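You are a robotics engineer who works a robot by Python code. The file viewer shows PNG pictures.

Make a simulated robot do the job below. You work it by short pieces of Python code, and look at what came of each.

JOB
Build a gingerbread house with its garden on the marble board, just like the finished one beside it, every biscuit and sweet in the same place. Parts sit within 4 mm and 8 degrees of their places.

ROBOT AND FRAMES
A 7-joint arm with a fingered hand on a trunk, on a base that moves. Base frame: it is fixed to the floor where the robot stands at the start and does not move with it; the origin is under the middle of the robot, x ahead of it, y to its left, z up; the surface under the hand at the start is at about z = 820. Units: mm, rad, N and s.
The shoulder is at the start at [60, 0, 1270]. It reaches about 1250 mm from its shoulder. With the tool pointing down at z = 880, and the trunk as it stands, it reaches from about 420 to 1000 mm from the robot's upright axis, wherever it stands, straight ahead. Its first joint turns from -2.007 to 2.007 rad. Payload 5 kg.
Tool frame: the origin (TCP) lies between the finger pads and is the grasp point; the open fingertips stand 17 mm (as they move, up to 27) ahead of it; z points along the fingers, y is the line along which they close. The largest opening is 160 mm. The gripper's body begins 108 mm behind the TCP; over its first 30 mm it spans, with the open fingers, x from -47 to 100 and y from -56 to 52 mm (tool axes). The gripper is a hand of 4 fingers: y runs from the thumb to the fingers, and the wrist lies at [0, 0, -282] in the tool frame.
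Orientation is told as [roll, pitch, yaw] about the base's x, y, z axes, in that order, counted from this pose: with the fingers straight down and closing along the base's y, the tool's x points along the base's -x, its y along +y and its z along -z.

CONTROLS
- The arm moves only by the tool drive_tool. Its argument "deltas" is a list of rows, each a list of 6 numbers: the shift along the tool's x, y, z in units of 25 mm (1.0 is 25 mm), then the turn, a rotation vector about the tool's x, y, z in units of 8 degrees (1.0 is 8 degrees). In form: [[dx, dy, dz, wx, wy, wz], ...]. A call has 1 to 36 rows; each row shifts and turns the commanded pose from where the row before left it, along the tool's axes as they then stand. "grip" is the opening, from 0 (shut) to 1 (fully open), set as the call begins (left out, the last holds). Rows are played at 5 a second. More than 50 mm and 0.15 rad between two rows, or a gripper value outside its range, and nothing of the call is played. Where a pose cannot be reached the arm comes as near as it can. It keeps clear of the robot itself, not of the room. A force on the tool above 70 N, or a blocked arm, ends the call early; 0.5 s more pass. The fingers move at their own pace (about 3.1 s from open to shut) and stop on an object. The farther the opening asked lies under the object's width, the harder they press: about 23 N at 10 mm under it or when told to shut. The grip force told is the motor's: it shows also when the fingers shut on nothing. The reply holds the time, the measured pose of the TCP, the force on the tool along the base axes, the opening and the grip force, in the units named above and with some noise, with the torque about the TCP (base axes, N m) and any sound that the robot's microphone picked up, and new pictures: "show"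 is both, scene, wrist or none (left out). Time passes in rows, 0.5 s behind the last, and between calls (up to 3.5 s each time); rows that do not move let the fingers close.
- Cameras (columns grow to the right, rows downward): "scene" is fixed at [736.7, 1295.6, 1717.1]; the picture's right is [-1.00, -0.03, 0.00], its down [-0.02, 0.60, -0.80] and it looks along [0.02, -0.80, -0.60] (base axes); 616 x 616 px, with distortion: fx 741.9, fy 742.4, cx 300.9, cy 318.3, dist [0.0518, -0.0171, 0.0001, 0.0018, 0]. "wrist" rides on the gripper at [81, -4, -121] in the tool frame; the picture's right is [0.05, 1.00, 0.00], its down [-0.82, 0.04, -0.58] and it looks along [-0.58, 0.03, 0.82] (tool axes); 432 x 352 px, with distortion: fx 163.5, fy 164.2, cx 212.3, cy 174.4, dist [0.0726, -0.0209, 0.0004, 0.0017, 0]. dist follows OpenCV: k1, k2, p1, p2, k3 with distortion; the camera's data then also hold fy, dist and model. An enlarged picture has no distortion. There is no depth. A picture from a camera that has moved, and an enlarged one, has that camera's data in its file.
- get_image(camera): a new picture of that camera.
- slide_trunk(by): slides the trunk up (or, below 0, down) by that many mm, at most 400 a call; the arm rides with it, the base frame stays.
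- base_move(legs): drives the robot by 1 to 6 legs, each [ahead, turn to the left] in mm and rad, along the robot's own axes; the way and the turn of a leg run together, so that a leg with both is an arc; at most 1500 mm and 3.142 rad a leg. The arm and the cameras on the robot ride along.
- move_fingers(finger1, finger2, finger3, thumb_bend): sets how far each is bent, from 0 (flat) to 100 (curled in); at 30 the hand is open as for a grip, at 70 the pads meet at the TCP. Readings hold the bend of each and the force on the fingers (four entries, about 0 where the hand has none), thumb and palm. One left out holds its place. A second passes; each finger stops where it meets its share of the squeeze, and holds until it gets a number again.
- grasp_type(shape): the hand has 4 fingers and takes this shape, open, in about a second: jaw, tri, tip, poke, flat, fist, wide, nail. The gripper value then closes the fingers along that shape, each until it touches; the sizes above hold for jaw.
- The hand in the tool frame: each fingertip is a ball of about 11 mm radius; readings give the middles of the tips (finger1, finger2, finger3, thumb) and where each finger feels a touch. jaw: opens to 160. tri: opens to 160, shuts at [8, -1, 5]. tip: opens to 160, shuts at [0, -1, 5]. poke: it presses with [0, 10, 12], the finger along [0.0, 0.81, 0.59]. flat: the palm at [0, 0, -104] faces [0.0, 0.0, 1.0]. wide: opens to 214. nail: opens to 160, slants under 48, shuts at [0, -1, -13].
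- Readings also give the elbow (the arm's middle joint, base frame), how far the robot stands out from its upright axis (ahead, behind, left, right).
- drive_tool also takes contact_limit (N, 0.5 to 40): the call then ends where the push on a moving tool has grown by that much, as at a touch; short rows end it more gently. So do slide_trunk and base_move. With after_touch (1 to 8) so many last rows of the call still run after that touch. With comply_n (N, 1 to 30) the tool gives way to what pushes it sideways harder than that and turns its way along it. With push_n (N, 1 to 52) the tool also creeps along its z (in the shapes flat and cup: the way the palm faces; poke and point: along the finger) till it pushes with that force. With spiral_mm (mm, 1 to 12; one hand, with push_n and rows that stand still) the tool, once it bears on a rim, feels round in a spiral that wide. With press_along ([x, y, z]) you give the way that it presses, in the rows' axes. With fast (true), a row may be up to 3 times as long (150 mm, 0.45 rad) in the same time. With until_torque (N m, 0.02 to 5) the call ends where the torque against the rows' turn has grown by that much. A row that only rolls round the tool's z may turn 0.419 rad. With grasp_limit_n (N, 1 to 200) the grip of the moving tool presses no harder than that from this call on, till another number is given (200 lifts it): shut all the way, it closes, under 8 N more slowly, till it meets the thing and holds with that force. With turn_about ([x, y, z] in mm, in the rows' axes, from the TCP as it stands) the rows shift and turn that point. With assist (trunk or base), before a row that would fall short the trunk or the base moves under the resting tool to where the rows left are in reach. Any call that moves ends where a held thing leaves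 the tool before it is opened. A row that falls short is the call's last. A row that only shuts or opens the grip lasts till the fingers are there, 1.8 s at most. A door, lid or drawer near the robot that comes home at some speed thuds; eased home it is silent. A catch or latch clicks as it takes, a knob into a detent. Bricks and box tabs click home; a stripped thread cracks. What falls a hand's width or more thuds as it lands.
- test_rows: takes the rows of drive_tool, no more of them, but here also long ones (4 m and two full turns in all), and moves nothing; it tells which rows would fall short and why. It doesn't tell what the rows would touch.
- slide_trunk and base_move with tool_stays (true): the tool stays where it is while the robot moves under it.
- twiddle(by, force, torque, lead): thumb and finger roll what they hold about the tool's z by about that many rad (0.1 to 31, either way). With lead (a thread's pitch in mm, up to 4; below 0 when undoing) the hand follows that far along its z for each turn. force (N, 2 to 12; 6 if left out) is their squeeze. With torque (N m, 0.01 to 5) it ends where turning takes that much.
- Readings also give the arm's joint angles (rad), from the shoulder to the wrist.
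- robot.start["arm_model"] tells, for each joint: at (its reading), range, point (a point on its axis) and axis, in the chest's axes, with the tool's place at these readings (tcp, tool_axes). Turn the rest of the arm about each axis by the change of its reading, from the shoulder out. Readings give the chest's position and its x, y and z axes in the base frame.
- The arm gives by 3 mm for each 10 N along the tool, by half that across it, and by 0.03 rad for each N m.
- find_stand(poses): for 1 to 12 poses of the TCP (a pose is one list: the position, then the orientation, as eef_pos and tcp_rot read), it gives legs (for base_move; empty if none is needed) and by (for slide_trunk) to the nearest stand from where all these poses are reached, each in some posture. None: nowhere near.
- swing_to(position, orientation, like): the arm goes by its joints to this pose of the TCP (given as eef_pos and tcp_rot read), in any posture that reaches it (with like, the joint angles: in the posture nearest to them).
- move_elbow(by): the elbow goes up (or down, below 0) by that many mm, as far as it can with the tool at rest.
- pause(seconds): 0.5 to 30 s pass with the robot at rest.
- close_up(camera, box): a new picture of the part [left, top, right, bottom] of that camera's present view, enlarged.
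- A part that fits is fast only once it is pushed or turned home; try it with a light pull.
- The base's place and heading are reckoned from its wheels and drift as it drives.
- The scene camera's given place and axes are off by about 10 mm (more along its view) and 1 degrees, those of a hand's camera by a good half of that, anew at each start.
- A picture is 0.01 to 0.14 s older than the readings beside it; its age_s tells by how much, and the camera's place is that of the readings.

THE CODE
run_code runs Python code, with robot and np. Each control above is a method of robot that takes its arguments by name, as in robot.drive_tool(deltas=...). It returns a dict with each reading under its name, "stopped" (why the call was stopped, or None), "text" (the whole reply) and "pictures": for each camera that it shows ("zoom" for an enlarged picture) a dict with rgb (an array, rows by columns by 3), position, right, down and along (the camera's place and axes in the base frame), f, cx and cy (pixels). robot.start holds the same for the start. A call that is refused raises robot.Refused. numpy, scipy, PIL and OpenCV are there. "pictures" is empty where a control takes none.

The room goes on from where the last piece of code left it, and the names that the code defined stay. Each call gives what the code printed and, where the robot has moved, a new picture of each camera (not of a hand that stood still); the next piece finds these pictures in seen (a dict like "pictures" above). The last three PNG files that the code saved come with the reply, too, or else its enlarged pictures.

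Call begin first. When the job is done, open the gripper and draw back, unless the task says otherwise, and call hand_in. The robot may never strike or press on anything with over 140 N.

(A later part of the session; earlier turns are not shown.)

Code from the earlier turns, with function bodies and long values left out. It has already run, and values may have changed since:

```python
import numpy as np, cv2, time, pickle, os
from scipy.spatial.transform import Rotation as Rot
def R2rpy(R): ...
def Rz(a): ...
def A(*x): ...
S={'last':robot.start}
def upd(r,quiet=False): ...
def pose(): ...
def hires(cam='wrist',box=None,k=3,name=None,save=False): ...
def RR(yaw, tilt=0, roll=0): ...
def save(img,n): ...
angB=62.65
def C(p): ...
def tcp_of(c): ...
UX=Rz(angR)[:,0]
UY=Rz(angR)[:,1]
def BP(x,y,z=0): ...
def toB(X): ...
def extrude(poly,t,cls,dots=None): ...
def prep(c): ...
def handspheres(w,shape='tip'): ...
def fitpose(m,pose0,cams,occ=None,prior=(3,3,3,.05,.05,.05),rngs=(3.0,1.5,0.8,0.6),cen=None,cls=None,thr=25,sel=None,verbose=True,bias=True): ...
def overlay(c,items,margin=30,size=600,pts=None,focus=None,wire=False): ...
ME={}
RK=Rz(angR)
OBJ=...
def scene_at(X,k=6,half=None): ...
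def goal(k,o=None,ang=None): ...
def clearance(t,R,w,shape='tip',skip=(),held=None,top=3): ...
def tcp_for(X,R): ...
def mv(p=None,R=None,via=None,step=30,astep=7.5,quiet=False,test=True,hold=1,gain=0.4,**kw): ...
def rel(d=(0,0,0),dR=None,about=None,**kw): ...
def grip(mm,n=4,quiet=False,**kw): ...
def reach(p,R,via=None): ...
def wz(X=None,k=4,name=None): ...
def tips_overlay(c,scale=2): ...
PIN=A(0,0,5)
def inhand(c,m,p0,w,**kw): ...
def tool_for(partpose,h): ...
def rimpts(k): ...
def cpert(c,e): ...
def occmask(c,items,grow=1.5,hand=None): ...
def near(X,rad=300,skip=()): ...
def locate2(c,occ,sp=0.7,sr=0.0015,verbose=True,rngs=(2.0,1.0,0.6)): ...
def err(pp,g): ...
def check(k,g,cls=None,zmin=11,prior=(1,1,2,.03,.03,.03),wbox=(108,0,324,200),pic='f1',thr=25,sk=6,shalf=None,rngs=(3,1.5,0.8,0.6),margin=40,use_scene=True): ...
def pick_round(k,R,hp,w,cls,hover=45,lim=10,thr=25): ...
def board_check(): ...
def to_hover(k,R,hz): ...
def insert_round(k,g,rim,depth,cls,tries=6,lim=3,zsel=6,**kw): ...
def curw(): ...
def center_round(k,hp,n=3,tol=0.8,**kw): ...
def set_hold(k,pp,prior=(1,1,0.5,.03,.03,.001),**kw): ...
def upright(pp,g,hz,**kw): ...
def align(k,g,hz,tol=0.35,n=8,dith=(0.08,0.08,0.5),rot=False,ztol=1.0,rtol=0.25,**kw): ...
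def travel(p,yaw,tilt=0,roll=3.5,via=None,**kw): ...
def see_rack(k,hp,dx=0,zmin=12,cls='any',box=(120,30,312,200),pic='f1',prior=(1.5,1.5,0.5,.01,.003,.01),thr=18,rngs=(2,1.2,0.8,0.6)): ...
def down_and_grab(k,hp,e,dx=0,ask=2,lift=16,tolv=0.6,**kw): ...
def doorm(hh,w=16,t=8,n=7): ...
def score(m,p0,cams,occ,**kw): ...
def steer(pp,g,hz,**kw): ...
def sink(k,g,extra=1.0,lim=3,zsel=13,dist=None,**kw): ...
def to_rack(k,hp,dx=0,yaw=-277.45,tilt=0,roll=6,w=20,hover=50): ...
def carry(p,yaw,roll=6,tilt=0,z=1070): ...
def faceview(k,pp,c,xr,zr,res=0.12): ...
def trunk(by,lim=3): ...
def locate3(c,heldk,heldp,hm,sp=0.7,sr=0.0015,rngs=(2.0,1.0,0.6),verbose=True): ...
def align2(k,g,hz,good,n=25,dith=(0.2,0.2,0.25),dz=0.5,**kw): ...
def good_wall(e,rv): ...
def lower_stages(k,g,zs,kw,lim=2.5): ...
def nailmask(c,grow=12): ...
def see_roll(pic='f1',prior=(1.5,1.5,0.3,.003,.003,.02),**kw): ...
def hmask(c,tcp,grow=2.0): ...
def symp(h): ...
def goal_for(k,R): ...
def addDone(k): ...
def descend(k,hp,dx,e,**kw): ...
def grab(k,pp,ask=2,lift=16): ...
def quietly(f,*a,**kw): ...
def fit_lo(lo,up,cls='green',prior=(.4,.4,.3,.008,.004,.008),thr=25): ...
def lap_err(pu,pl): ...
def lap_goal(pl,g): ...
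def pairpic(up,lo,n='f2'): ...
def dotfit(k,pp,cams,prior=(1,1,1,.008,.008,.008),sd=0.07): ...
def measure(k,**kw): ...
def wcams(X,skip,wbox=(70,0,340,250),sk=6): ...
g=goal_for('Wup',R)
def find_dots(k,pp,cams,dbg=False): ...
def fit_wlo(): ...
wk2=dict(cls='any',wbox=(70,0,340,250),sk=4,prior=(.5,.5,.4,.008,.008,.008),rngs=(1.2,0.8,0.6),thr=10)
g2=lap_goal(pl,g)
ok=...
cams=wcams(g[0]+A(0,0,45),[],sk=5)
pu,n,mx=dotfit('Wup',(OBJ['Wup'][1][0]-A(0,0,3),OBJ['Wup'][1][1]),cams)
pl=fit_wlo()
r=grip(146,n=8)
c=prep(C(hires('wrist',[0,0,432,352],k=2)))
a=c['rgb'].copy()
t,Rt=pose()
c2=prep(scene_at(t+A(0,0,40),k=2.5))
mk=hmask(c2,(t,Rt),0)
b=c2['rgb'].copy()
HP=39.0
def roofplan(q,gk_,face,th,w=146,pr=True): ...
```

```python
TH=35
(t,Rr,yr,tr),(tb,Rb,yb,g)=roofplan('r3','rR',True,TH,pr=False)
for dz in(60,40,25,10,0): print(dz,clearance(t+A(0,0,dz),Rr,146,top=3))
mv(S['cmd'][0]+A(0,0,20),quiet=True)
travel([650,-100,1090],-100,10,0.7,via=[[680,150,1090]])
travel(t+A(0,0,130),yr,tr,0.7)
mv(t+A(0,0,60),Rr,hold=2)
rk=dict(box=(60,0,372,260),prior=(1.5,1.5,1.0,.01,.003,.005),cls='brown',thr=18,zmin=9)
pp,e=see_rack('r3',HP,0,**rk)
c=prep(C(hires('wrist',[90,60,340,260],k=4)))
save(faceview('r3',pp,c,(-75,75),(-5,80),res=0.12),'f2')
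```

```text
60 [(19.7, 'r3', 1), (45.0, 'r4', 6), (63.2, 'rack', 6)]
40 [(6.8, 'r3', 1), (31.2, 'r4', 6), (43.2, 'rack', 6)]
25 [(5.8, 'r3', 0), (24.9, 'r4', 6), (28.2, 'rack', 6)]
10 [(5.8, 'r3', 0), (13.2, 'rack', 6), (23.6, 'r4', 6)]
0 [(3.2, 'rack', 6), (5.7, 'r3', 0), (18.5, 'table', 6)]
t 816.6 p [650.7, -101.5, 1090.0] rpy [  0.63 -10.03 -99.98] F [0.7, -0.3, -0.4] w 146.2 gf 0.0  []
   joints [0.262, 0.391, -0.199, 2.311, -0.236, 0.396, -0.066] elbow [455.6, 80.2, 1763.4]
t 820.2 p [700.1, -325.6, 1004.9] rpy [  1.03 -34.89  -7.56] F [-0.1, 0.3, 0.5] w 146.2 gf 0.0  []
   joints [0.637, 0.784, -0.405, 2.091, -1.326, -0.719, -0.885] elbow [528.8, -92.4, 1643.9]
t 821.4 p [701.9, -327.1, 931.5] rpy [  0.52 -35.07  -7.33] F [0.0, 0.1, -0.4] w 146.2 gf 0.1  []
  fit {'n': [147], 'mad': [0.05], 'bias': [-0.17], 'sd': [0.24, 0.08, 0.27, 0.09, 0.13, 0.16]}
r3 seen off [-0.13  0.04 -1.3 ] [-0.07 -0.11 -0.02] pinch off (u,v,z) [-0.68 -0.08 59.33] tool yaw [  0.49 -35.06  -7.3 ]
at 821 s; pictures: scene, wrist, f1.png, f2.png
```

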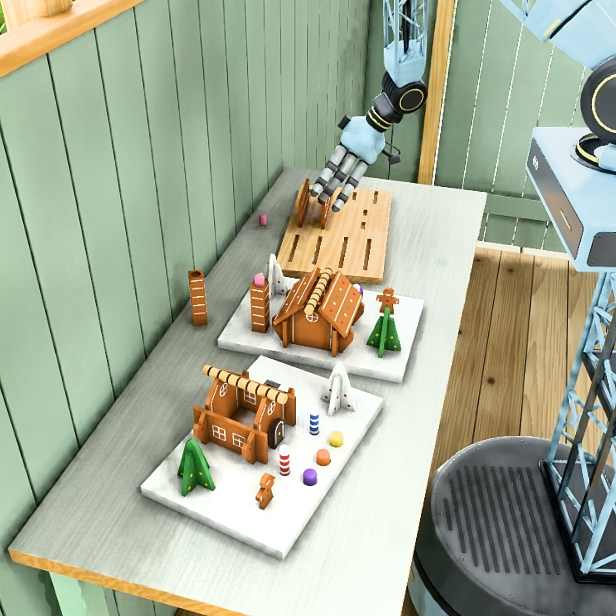

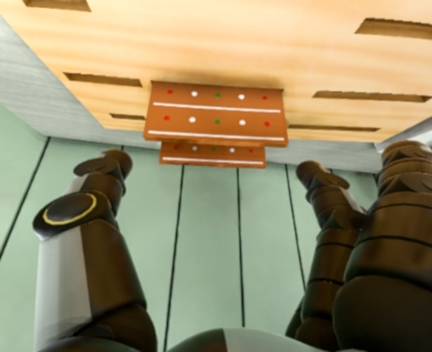

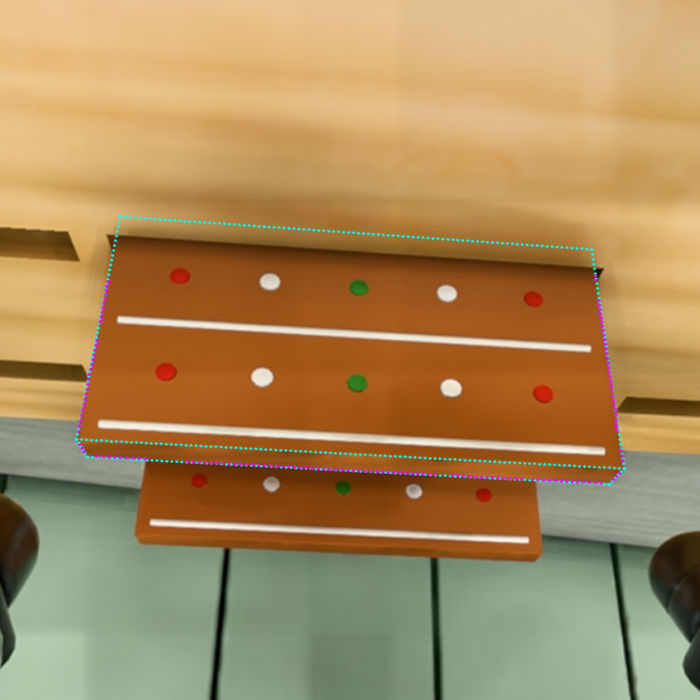

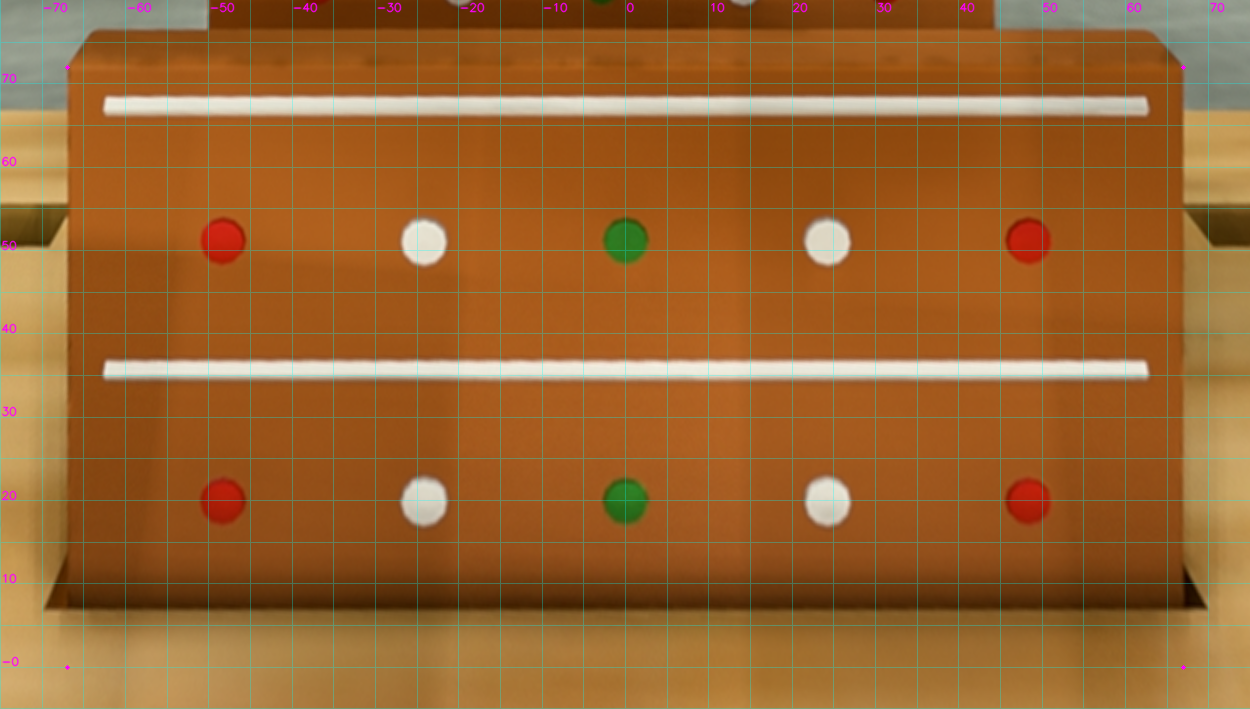

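```python
HP=41.0
for q in('r3','r4'): OBJ[q][1]=(A(OBJ[q][1][0][0],OBJ[q][1][0][1],828.5),OBJ[q][1][1])
rk=dict(box=(60,0,372,260),prior=(1.5,1.5,0.7,.006,.003,.005),cls='brown',thr=18,zmin=9)
pp,e=see_rack('r3',HP,0,pic=None,**rk)
r=rel([-e[0],-e[1],-(e[2]-40)],step=8,contact_limit=3); assert not r['stopped']
pp,e=see_rack('r3',HP,0,pic=None,**rk)
r=rel([-e[0]*.7,-e[1]*.7,-(e[2]-12)],step=4,contact_limit=3); assert not r['stopped']
pp,e=see_rack('r3',HP,0,pic=None,**rk)
r=rel([-e[0]*.7,-e[1]*.7,-e[2]],step=3,contact_limit=3); assert not r['stopped']
for i in range(4):
    pp,e=see_rack('r3',HP,0,**rk); eu=e@RK
    if (abs(eu[0])<0.8 and abs(eu[1])<0.7 and abs(eu[2])<1.2) or i==3: break
    rel(-e*0.7,quiet=True)
print(S['last']['fingertips'])
save(scene_at(pp[0]+A(0,0,45),k=6)['rgb'],'f2')
```

```text
fit {'n': [137], 'mad': [0.06], 'bias': [-0.12], 'sd': [0.24, 0.08, 0.27, 0.09, 0.14, 0.16]}
r3 seen off [-0.11 -0.08 -0.11] [-0.07 -0.12 -0.01] pinch off (u,v,z) [-6.900e-01  3.000e-02  5.743e+01] tool yaw [  0.49 -35.06  -7.3 ]
t 822.8 p [700.1, -326.3, 915.1] rpy [  0.46 -35.07  -7.33] F [0.3, -0.6, 0.9] w 146.2 gf 0.1  []
  fit {'n': [109], 'mad': [0.05], 'bias': [-0.05], 'sd': [0.26, 0.09, 0.25, 0.08, 0.13, 0.18]}
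r3 seen off [0.01 0.12 0.52] [-0.04 -0.02 -0.05] pinch off (u,v,z) [-0.55  0.97 41.49] tool yaw [  0.37 -35.02  -7.28]
t 824.8 p [703.3, -327.1, 885.1] rpy [  0.46 -35.07  -7.33] F [-0.4, 0.5, 0.0] w 146.2 gf 0.2  []
  fit {'n': [85], 'mad': [0.04], 'bias': [0.01], 'sd': [0.23, 0.13, 0.17, 0.07, 0.15, 0.25]}
r3 seen off [0.63 0.32 1.05] [-0.    0.    0.02] pinch off (u,v,z) [ 0.05 -1.06 11.35] tool yaw [  0.32 -35.02  -7.2 ]
t 826.0 p [702.0, -324.5, 874.6] rpy [  0.46 -35.07  -7.28] F [0.0, 0.1, 0.1] w 146.2 gf 0.0  []
  fit {'n': [69], 'mad': [0.03], 'bias': [0.05], 'sd': [0.25, 0.14, 0.15, 0.06, 0.15, 0.27]}
r3 seen off [-0.35 -0.7   0.72] [ 0.05 -0.04  0.01] pinch off (u,v,z) [ 1.13 -0.1   0.26] tool yaw [  0.43 -35.    -7.24]
  fit {'n': [66], 'mad': [0.04], 'bias': [0.03], 'sd': [0.26, 0.14, 0.16, 0.06, 0.15, 0.27]}
r3 seen off [ 0.19 -0.04  1.6 ] [0.03 0.01 0.03] pinch off (u,v,z) [-0.13  0.22 -0.26] tool yaw [  0.34 -35.03  -7.14]
[[30.1, 124.7, -14.6], [0.4, 84.1, 6.5], [-30.3, 125.3, -14.3], [0.0, -84.9, 4.4]]
at 827 s; pictures: scene, wrist, f1.png, f2.png
```

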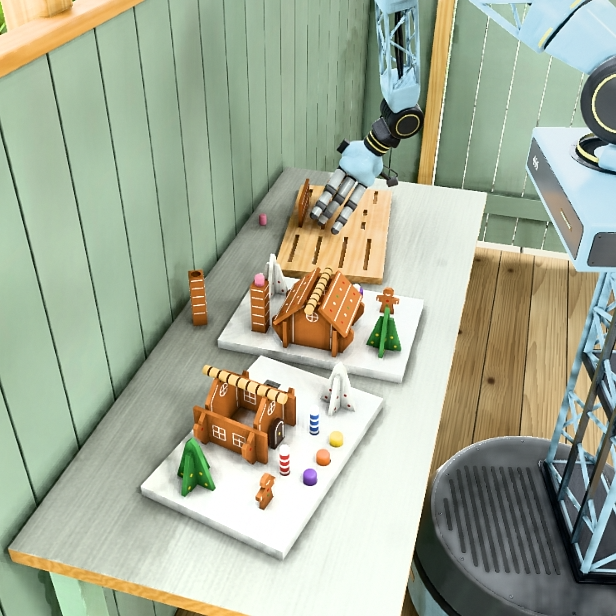

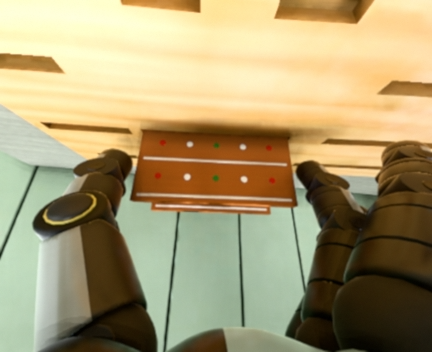

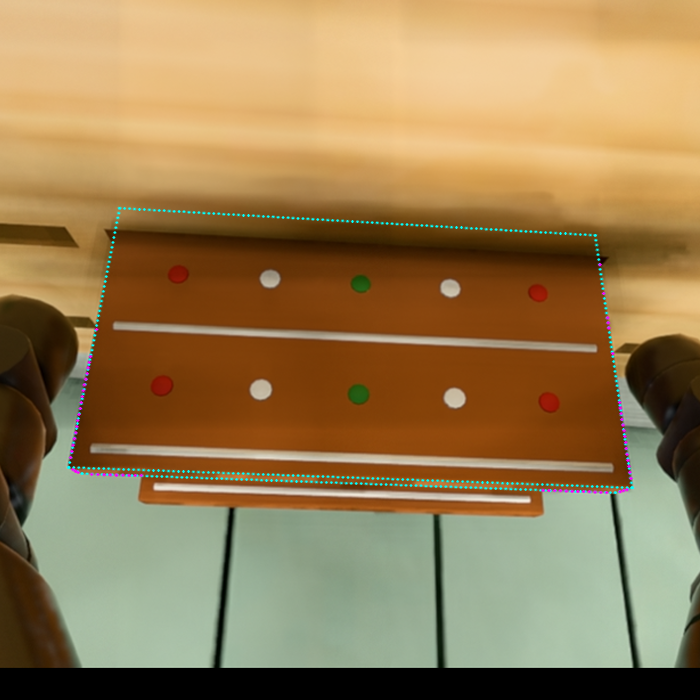

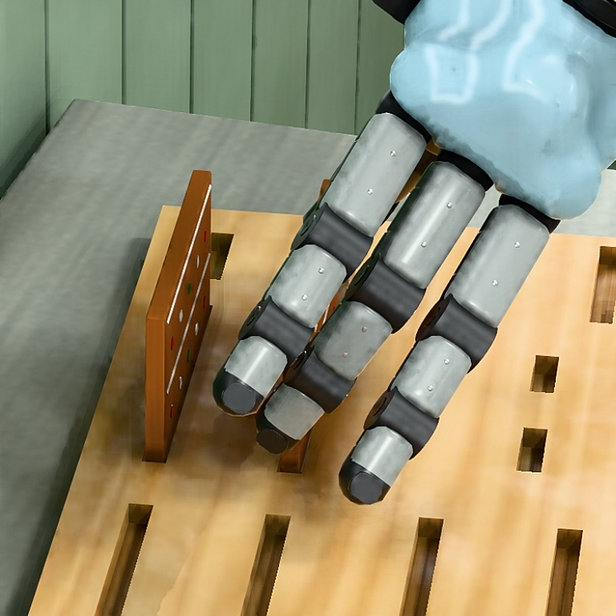

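```python
t,Rt=S['tcpv']
r=grip(124,n=10); print(r['finger forces'],r.get('touch'),r['bend'],r.get('mean force'),r['fingertips'])
pp,e=see_rack('r3',HP,0,**rk); t,Rt=S['tcpv']
S['hold']=('r3',(Rt.T@(pp[0]-t),Rt.T@pp[1])); print('hold',S['hold'][1][0].round(2))
r=upd(robot.pause(seconds=2)); print(r['finger forces'],r.get('touch'),r['bend'],r.get('mean force'),r['fingertips'])
save(scene_at(pp[0]+A(0,0,45),k=6)['rgb'],'f2')
```

```text
t 829.4 p [702.6, -326.9, 873.9] rpy [  0.52 -35.07  -7.33] F [0.9, -0.2, -0.5] w 135.6 gf 22.8  []
[0.0, 20.7, 0.1, 0.0, 20.6, 0.0] [None, [-0.8, 66.8, 6.6], None, [0.3, -66.9, 5.2]] [27.0, 38.0, 26.0, 36.0] [0.04, -0.05, 0.14] [[29.8, 94.4, 5.0], [0.0, 73.5, 7.9], [-30.2, 96.3, 4.4], [-0.3, -76.3, 5.1]]
  fit {'n': [39], 'mad': [0.04], 'bias': [0.06], 'sd': [0.36, 0.2, 0.16, 0.07, 0.17, 0.28]}
r3 seen off [-0.28 -0.41  1.69] [-0.02  0.14  0.02] pinch off (u,v,z) [ 0.12  0.43 -0.75] tool yaw [  0.43 -35.03  -7.2 ]
hold [22.74 -0.47 38.21]
t 831.4 p [702.6, -326.9, 873.9] rpy [  0.52 -35.07  -7.33] F [0.3, -0.6, -0.1] w 135.5 gf 23.1  []
[0.0, 20.6, 0.0, 0.0, 20.6, 0.1] [None, [0.5, 66.9, 7.3], None, [-0.1, -67.5, 5.1]] [27.0, 38.0, 26.0, 36.0] [0.06, 0.13, 0.11] [[29.8, 94.4, 5.0], [0.0, 73.5, 7.9], [-30.3, 94.8, 4.2], [-0.3, -76.3, 5.1]]
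at 831 s; pictures: scene, wrist, f1.png, f2.png
```

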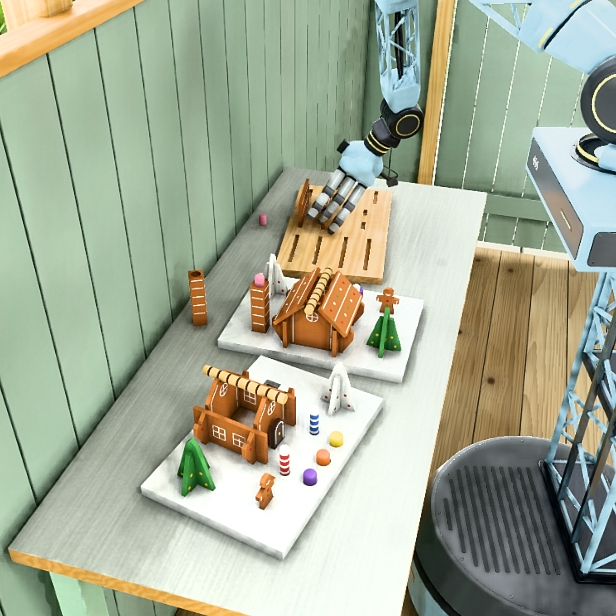

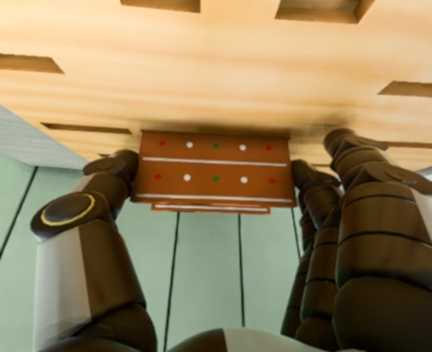

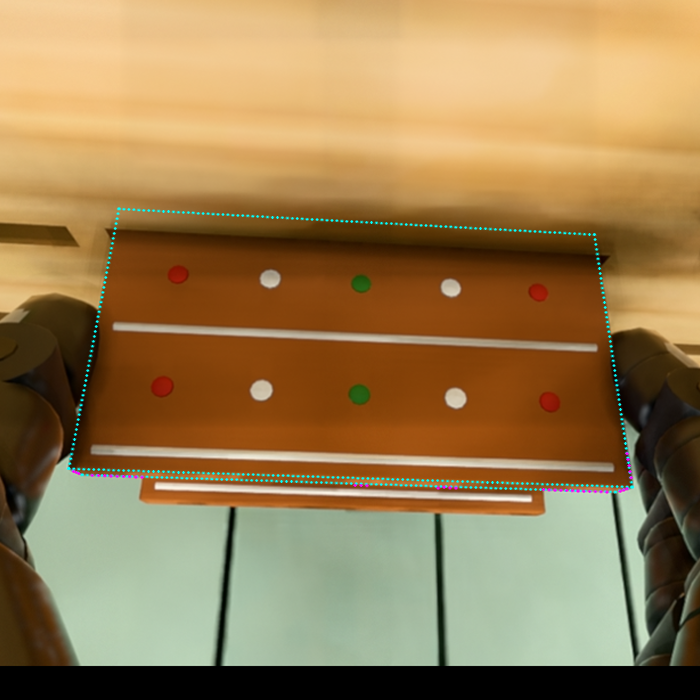

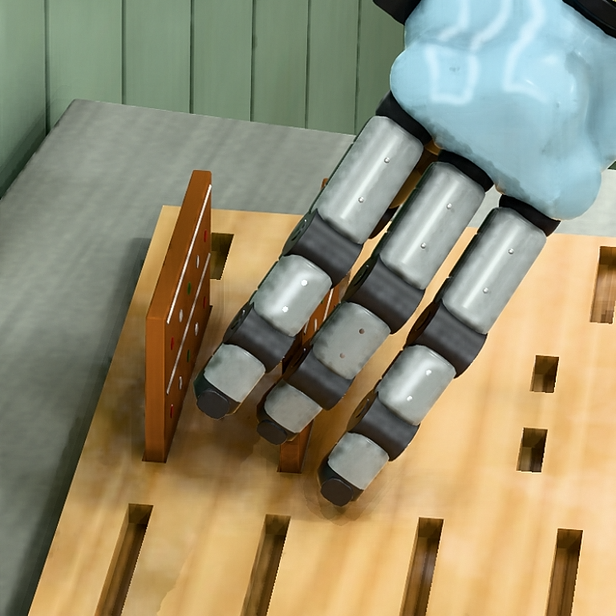

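```python
h=S['hold'][1]
def idle_clear(tb,Rb,tip=(94.5,4.4)):
    u=(107-tip[0])/17; ch=[A(-30,107-17*u,-1+7*u),A(-30,101-11*u,-22+6*u),A(-30,80-4*u,-57+u),A(-30,42,-104)]
    P=np.vstack([np.linspace(a,b,15) for a,b in zip(ch[:-1],ch[1:])]); out=[]
    for sx in(1,-1):
        W=(P*A(sx,1,1))@Rb.T+tb; rp=OBJ['roll'][1]; L=(W-rp[0])@rp[1]
        d=np.hypot(np.maximum(np.hypot(L[:,0],L[:,1])-8,0),np.maximum(np.abs(L[:,2])-75,0))-12
        i=np.argmin(d); out.append((round(d[i],1),P[i].round(1).tolist(),L[i].round(1).tolist()))
    return min(out)
g=goal('rR'); Rb=RR(-117.35,-10,0.4)
if (Rb@h[1])[:,0]@g[1][:,0]<0: g=(g[0],g[1]@Rz(180))
Rb=g[1]@h[1].T; tb=g[0]-Rb@h[0]; print(np.degrees(R2rpy(Rb)))
for dz in(0,5,10,20,30): print(dz,idle_clear(tb+A(0,0,dz),Rb))
for dth in(5,10,15,20):
    dR=Rot.from_rotvec(-Rb[:,1]*np.radians(dth)).as_matrix(); X=tb+Rb@PIN; R2=dR@Rb; print(dth,np.degrees(R2rpy(R2)).round(1),idle_clear(X-R2@PIN,R2))
```

```text
[   0.69759939    9.98586182 -117.23484334]
0 (np.float64(1.0), [-30.0, 87.2, -31.4], [3.5, 12.2, 87.2])
5 (np.float64(3.1), [-30.0, 88.4, -28.6], [4.0, 14.4, 88.3])
10 (np.float64(5.1), [-30.0, 90.6, -23.1], [5.0, 14.0, 90.7])
20 (np.float64(7.1), [-30.0, 93.7, -6.7], [7.8, 7.9, 93.9])
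30 (np.float64(8.2), [-30.0, 94.5, 4.1], [9.7, 7.2, 94.8])
5 [   0.7    5.  -117.3] (np.float64(2.6), [-30.0, 88.4, -28.6], [6.6, 12.4, 88.3])
10 [   0.7   -0.  -117.4] (np.float64(4.3), [-30.0, 89.5, -25.9], [9.4, 12.4, 89.4])
15 [   0.7   -5.  -117.4] (np.float64(6.0), [-30.0, 90.6, -23.1], [12.0, 12.2, 90.5])
20 [   0.7  -10.  -117.5] (np.float64(7.0), [-30.0, 93.5, -9.8], [12.4, 1.4, 93.5])
at 831 s; pictures: none, as the robot has not moved
```

```python
r=upd(robot.move_fingers(finger1=8,finger3=8)); print(r['text'].split('joint angles')[0])
r=upd(robot.pause(seconds=2)); print(r['shape'],r['finger forces'],r.get('touch'),r['bend'],r.get('mean force'),r['fingertips'])
```

```text
t 832.4 p [702.5, -327.0, 874.0] rpy [  0.52 -35.07  -7.33] F [-0.1, 0.3, 0.1] w 180.2 gf 21.6  []
clock: 832.4
eef_pos: [702.5, -327.0, 874.0]
tcp_rot: [0.009, -0.612, -0.128]
force: [-0.1, 0.3, 0.1]
mean force: [0.15, -0.35, 0.26]
wrist_torque: [0.03, -0.02, -0.03]
grip_width: 180.2
gripper_force: 21.6
shape: fingers
bend: [10.0, 38.0, 9.0, 38.0]
finger forces: [0.1, 21.3, 0.0, 0.1, 21.4, 0.0]
fingertips: [[30.3, 116.0, -8.5], [0.0, 73.5, 7.9], [-29.1, 116.9, -9.1], [-0.3, -76.3, 5.1]]
touch: [-, [-0.8, 67.9, 7.5], -, [-0.3, -66.8, 1.8]]

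t 834.4 p [702.6, -327.0, 874.0] rpy [  0.52 -35.07  -7.33] F [-0.5, -0.6, 1.0] w 180.4 gf 21.8  []
fingers [0.0, 21.1, 0.1, 0.0, 21.5, 0.0] [None, [0.4, 67.4, 6.3], None, [0.2, -67.2, 2.3]] [9.0, 38.0, 9.0, 38.0] [0.06, -0.05, 0.5] [[30.3, 116.0, -8.5], [0.0, 73.5, 7.9], [-29.1, 116.9, -9.1], [-0.3, -76.3, 5.1]]
at 834 s; pictures: scene, wrist
```

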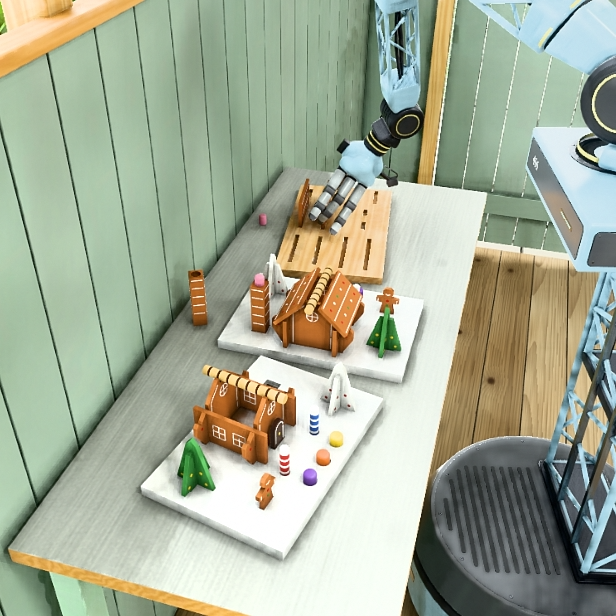

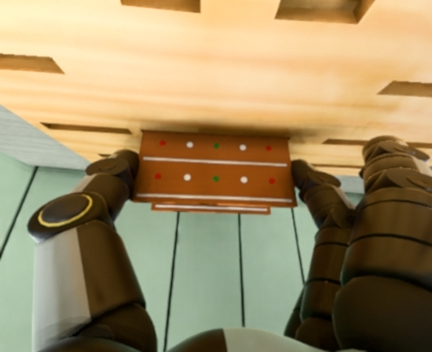

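```python
print(curw())
OBJ['rR']=OBJ.pop('r3'); S['hold']=('rR',S['hold'][1])
r=rel([0,0,16],step=2,contact_limit=6); print(r['finger forces'],r.get('touch'))
r=rel([0,0,40],step=8,hold=2); print(r['finger forces'],r.get('touch'),r['mean force'])
def inhand_roof(k,pic='f1'):
    c=prep(C(hires('wrist',[100,90,340,250],k=4))); t,Rt=tcp_of(c); h=S['hold'][1]
    pp=fitpose(ME['roof'],(t+Rt@h[0],Rt@h[1]),[c],occ=[hmask(c,(t,Rt),1)],prior=(1,1,1,.02,.02,.02),cls='brown',thr=18,rngs=(2,1.2,.8,.6))
    hn=(Rt.T@(pp[0]-t),Rt.T@pp[1]); print('hold',hn[0].round(2),np.degrees(Rot.from_matrix(hn[1]@h[1].T).as_rotvec()).round(2)); OBJ[k][1]=pp
    save(overlay(c,[(ME['roof'],pp)],margin=60,size=800,pts=S['fitdata'][0][1]),pic); return pp,hn,c
pp,hn,c=inhand_roof('rR')
save(faceview('rR',pp,c,(-75,75),(-6,80),res=0.12),'f2')
```

```text
127.80000000000001
t 836.3 p [702.0, -325.9, 890.3] rpy [  0.46 -35.07  -7.33] F [1.4, 0.1, -0.6] w 180.4 gf 21.9  []
[0.0, 21.5, 0.0, 0.0, 21.4, 0.0] [None, [-0.3, 66.4, 7.0], None, [0.2, -66.9, 2.1]]
t 837.9 p [702.4, -327.3, 930.2] rpy [  0.46 -35.07  -7.33] F [0.5, 0.5, -1.0] w 180.4 gf 20.7  []
[0.0, 21.3, 0.0, 0.0, 21.4, 0.0] [None, [0.6, 67.2, 7.0], None, [-0.9, -67.1, 1.5]] [-0.14, 0.12, -0.12]
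  fit {'n': [222], 'mad': [0.05], 'bias': [0.41], 'sd': [0.2, 0.08, 0.11, 0.05, 0.24, 0.11]}
hold [23.2  -0.1  38.59] [0.06 1.09 0.13]
at 838 s; pictures: scene, wrist, f1.png, f2.png
```

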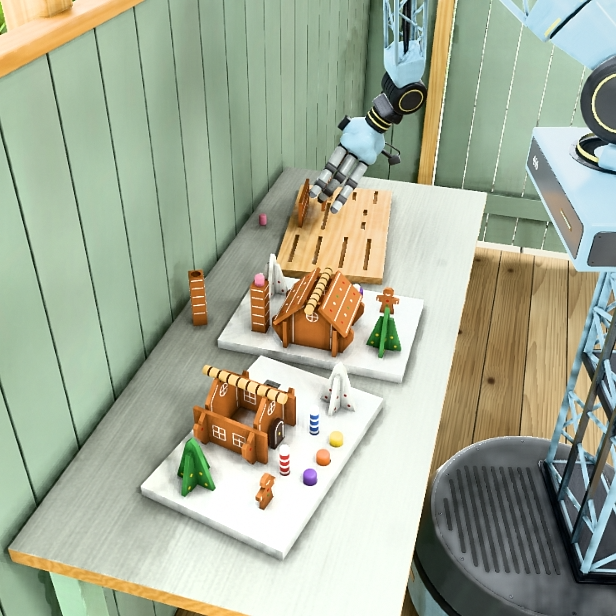

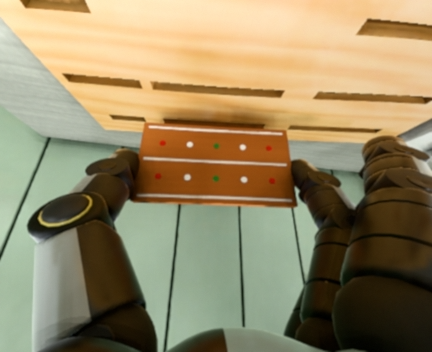

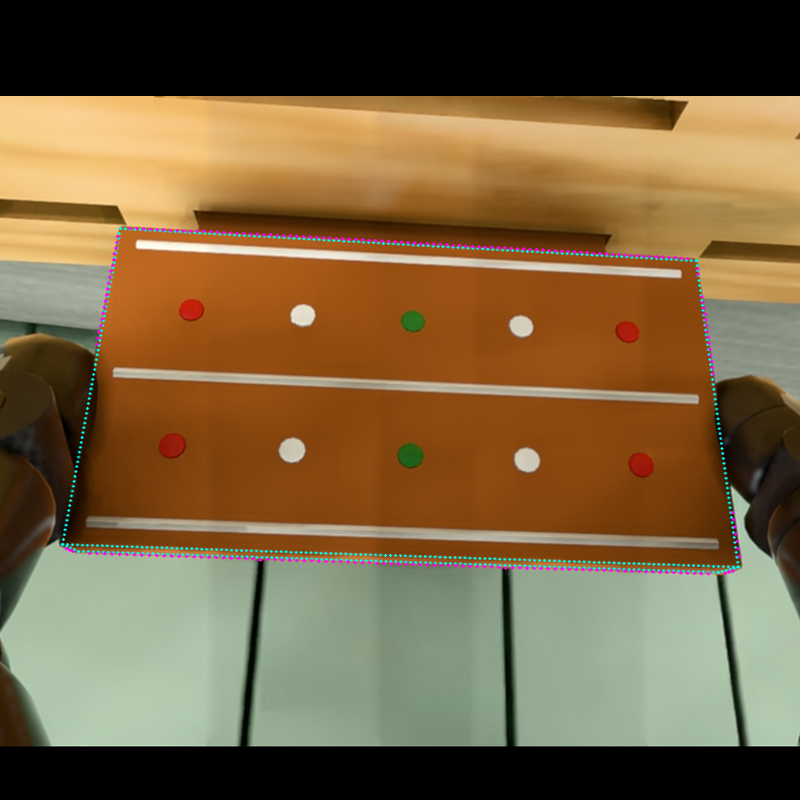

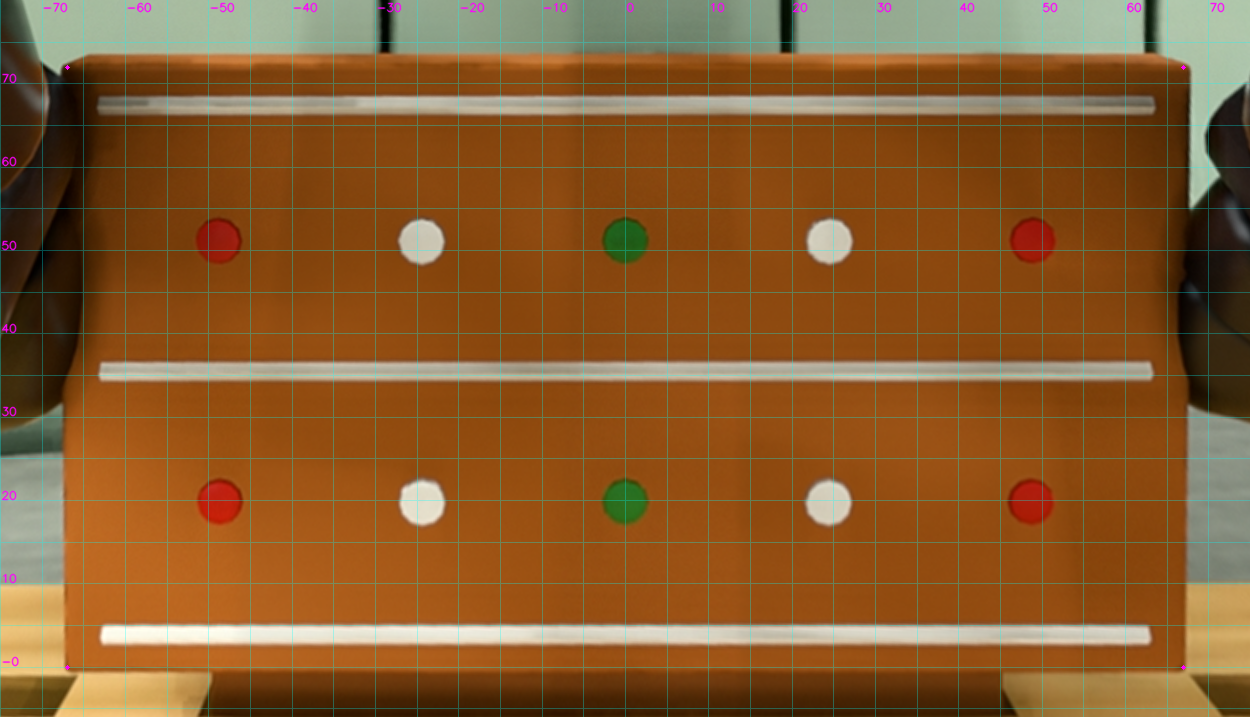

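```python
ME['roof']=extrude(symp([(67,0),(67,72.4)]),8,'brown')
pp,hn,c=inhand_roof('rR'); S['hold']=('rR',hn); h=hn
g=goal('rR'); Rb=RR(-117.35,-10,0.4)
if (Rb@h[1])[:,0]@g[1][:,0]<0: g=(g[0],g[1]@Rz(180))
Rb=g[1]@h[1].T; tb=g[0]-Rb@h[0]; eb=np.degrees(R2rpy(Rb)); print(eb,tb)
p0=S['cmd'][0]; mv([p0[0],p0[1],1060],quiet=True,step=20)
travel([tb[0],tb[1],1060],eb[2],-eb[1],eb[0],via=[[720,120,1070]],step=22,astep=5)
r=mv(tb+A(0,0,35),Rb,hold=2,step=15); print(r['finger forces'])
rk2=dict(cls='brown',wbox=(70,20,360,270),sk=4,prior=(1,1,1,.02,.02,.02),rngs=(2,1.2,0.8,0.6))
pp=measure('rR',**rk2); print(err(pp,g))
```

```text
fit {'n': [222], 'mad': [0.03], 'bias': [0.22], 'sd': [0.17, 0.08, 0.09, 0.04, 0.21, 0.1]}
hold [23.41 -0.15 38.6 ] [0.03 0.74 0.11]
[   0.74129651    9.24523003 -117.129426  ] [859.99213566 455.48170885 928.03063043]
t 847.4 p [829.1, 380.5, 1062.4] rpy [   1.72    4.64 -105.65] F [-0.3, 0.4, -0.7] w 180.3 gf 21.6  []
t 848.8 p [860.1, 455.5, 1059.4] rpy [   0.92    9.11 -117.28] F [0.1, 0.0, -0.4] w 180.3 gf 21.0  []
   joints [-0.476, 0.677, -0.058, 1.826, 0.253, 0.518, 0.688] elbow [548.4, 302.7, 1681.7]
t 850.9 p [860.9, 454.8, 964.1] rpy [   0.86    9.22 -117.11] F [0.2, -0.6, -1.0] w 180.3 gf 21.0  []
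[0.0, 21.1, 0.0, 0.0, 21.1, 0.0]
  loc3 n 105 88 mad [0.04, 0.12] e [-0.44 -0.01 -0.31] [ 0.2 -1.   1.5] b [-0.07 -1.24]
  fit {'n': [129, 97], 'mad': [0.03, 0.03], 'bias': [0.05, 0.2], 'sd': [0.06, 0.09, 0.11, 0.17, 0.09, 0.05]}
  in hand [23.34 -0.41 38.34] change [-0.08 -0.26 -0.26] [-0.02 -0.48 -0.09]
(array([ 1.26963916, -0.53081236, 36.71517871]), array([-0.2266053 ,  0.44296229,  0.14503488]))
at 851 s; pictures: scene, wrist, f1.png
```

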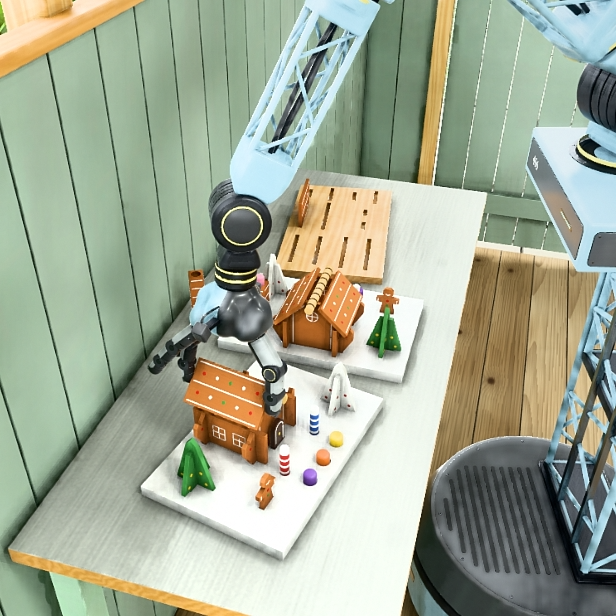

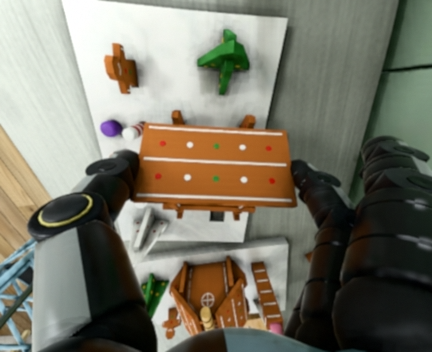

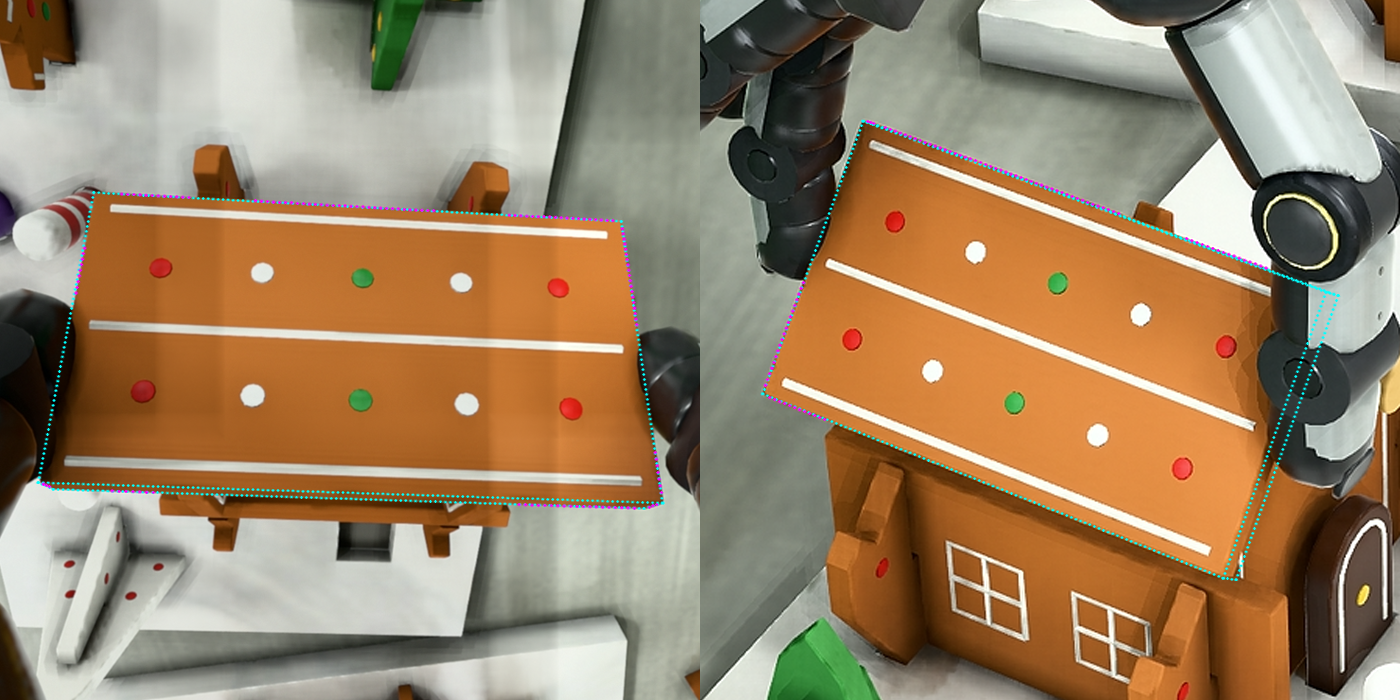

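```python
def vgoal(k,g):
    sx=1 if k=='rR' else -1; V=[]
    for q in('gF','gB'):
        p=OBJ[q][1]; c=[toB(p[0]+p[1]@A(s*65.8,0,60.6)) for s in(1,-1)]; V.append(max(c,key=lambda a:a[0]*sx))
    V=np.mean(V,0); print('V',V.round(2))
    return (BP(V[0]+sx*2.83,0,V[2]+2.83),g[1])
g2=vgoal('rR',g); print(err(g2,g))
rk2=dict(cls='brown',wbox=(40,0,390,270),sk=4,prior=(.5,.5,.5,.008,.008,.008),rngs=(1.5,1.0,0.6))
steer(pp,g2,16,step=6,contact_limit=3)
pp=measure('rR',**rk2); print(err(pp,g2))
steer(pp,g2,6,step=3,contact_limit=3)
pp,ok=align2('rR',g2,5,lambda e,rv: -0.7<e[0]<0.2 and abs(e[1])<0.7 and abs(rv[2])<0.3 and abs(rv[0])<0.35 and abs(rv[1])<0.8,n=10,dith=(0.05,0.05,0.05),dz=0.3,**rk2)
print(S['last']['finger forces'])
```

```text
V [66.09  0.42 50.22]
(array([ 7.15982845e-01, -5.59017197e-14, -1.04804054e+00]), array([0., 0., 0.]))
t 852.2 p [859.4, 454.6, 941.6] rpy [   0.63    9.68 -117.11] F [0.3, 0.8, 0.0] w 180.3 gf 20.8  []
  loc3 n 114 79 mad [0.03, 0.1] e [-0.25 -0.73 -0.14] [ 0.9 -2.6 -0.7] b [-0.09 -1.22]
  fit {'n': [99, 28], 'mad': [0.02, 0.02], 'bias': [0.12, -0.02], 'sd': [0.12, 0.17, 0.15, 0.37, 0.14, 0.06]}
  in hand [23.14 -0.19 38.8 ] change [-0.19  0.23  0.46] [0.07 0.06 0.03]
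(array([-0.82723624, -0.58787849, 15.22024499]), array([ 0.12852481, -0.0130864 ,  0.10538639]))
t 853.4 p [859.0, 456.3, 931.9] rpy [   0.63    9.57 -117.11] F [-0.4, 0.1, -0.3] w 180.3 gf 21.4  []
rR err [-0.01, 1.43, 5.67] rot [-0.04, 0.02, 0.11] [0.03, 0.03] [98, 27] 
rR err [0.23, -0.49, 4.91] rot [0.03, 0.04, -0.41] [0.03, 0.02] [102, 28] 
rR err [0.23, -0.05, 4.75] rot [-0.01, 0.03, -0.01] [0.03, 0.02] [111, 28] 
rR err [0.4, -0.21, 4.91] rot [0.09, 0.09, 0.11] [0.02, 0.03] [111, 28] 
rR err [-0.66, 0.26, 4.66] rot [0.06, 0.08, 0.11] [0.02, 0.02] [100, 27] OK
  loc3 n 97 66 mad [0.03, 0.22] e [-1.83 -0.26 -0.18] [-1.6  1.2 -0.4] b [-0.1  -1.32]
  fit {'n': [100, 27], 'mad': [0.02, 0.02], 'bias': [0.08, 0.05], 'sd': [0.11, 0.15, 0.14, 0.32, 0.13, 0.06]}
  in hand [23.19 -0.19 38.73] change [ 0.23 -0.01 -0.24] [-0.08  0.04 -0.02]
[0.1, 21.2, 0.0, 0.0, 21.1, 0.1]
at 855 s; pictures: scene, wrist, f1.png
```

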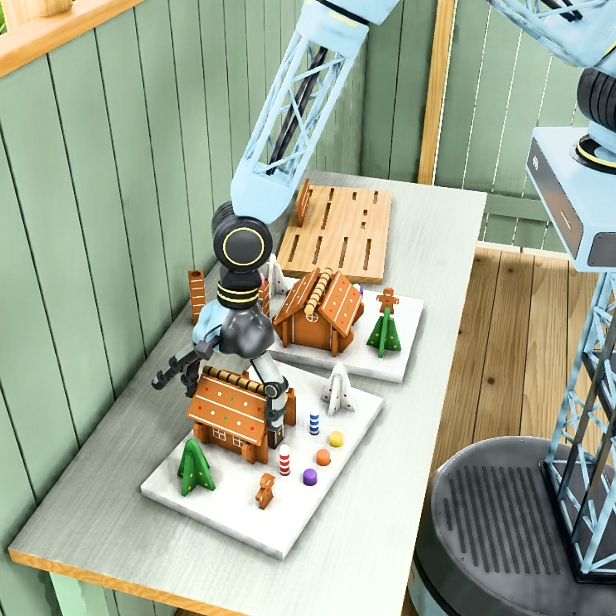

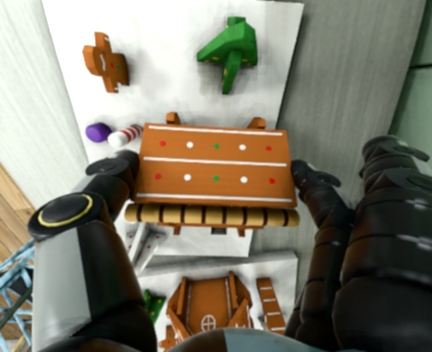

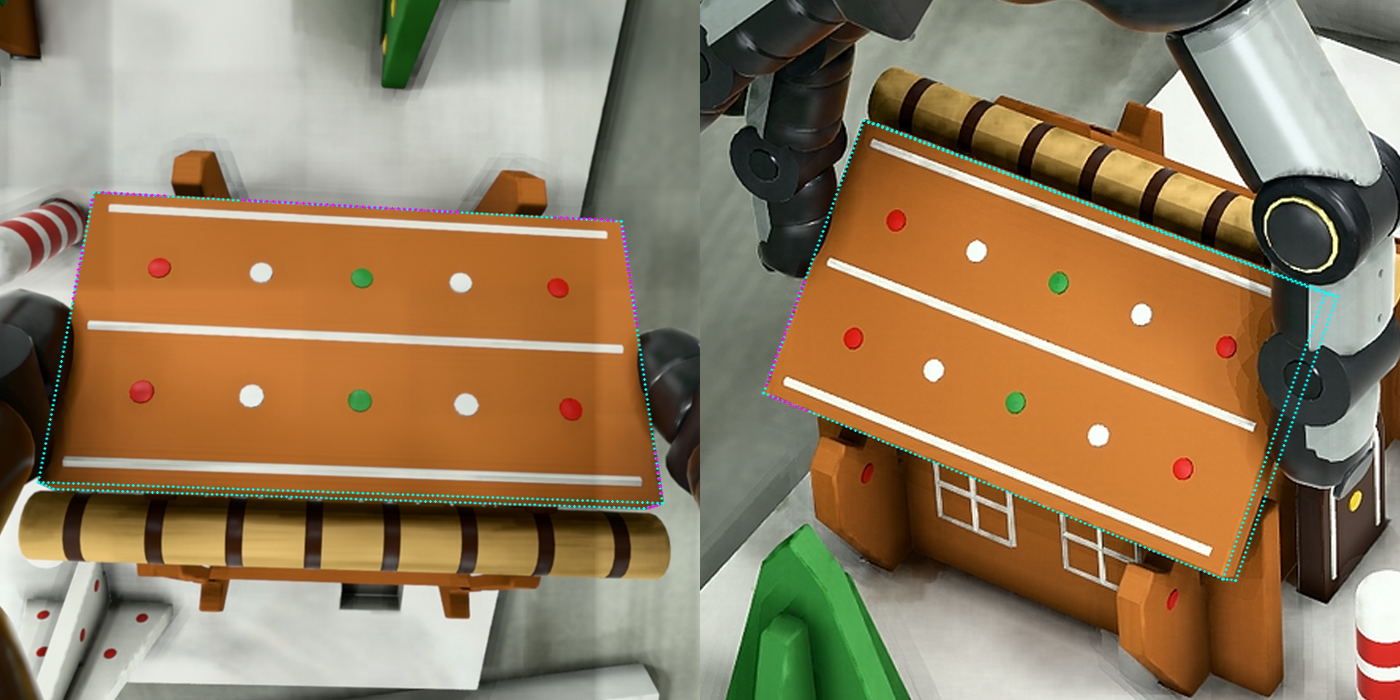

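```python
pp,e,r=lower_stages('rR',g2,[0.4],rk2,lim=1.5)
print(r['force'],r['finger forces'],r.get('touch'))
r=upd(robot.pause(seconds=1)); print(r['mean force'],r['wrist_torque'])
```

```text
t 856.2 p [859.2, 455.8, 927.0] rpy [   0.63    9.57 -117.17] F [-0.1, 0.7, 0.1] w 180.3 gf 21.4  []
   chest 1319.2 -> 1315.3 [-0.426, 0.881, 0.003, 1.803, 0.291, 0.333, 0.62]
   -> rR [0.07 0.22 0.56] [-0.01  0.19  0.1 ] [0.03, 0.05] [116, 39] hold [23.1  -0.24 38.81]
[-0.1, 0.7, 0.1] [0.0, 21.1, 0.1, 0.0, 21.0, 0.1] [None, [0.7, 67.0, 6.3], None, [0.1, -67.3, 1.0]]
t 857.2 p [859.2, 455.7, 926.8] rpy [   0.57    9.63 -117.06] F [0.0, 0.2, -0.5] w 180.3 gf 20.6  []
[0.16, 0.06, -0.73] [0.02, -0.03, -0.03]
at 857 s; pictures: scene, wrist, f1.png
```

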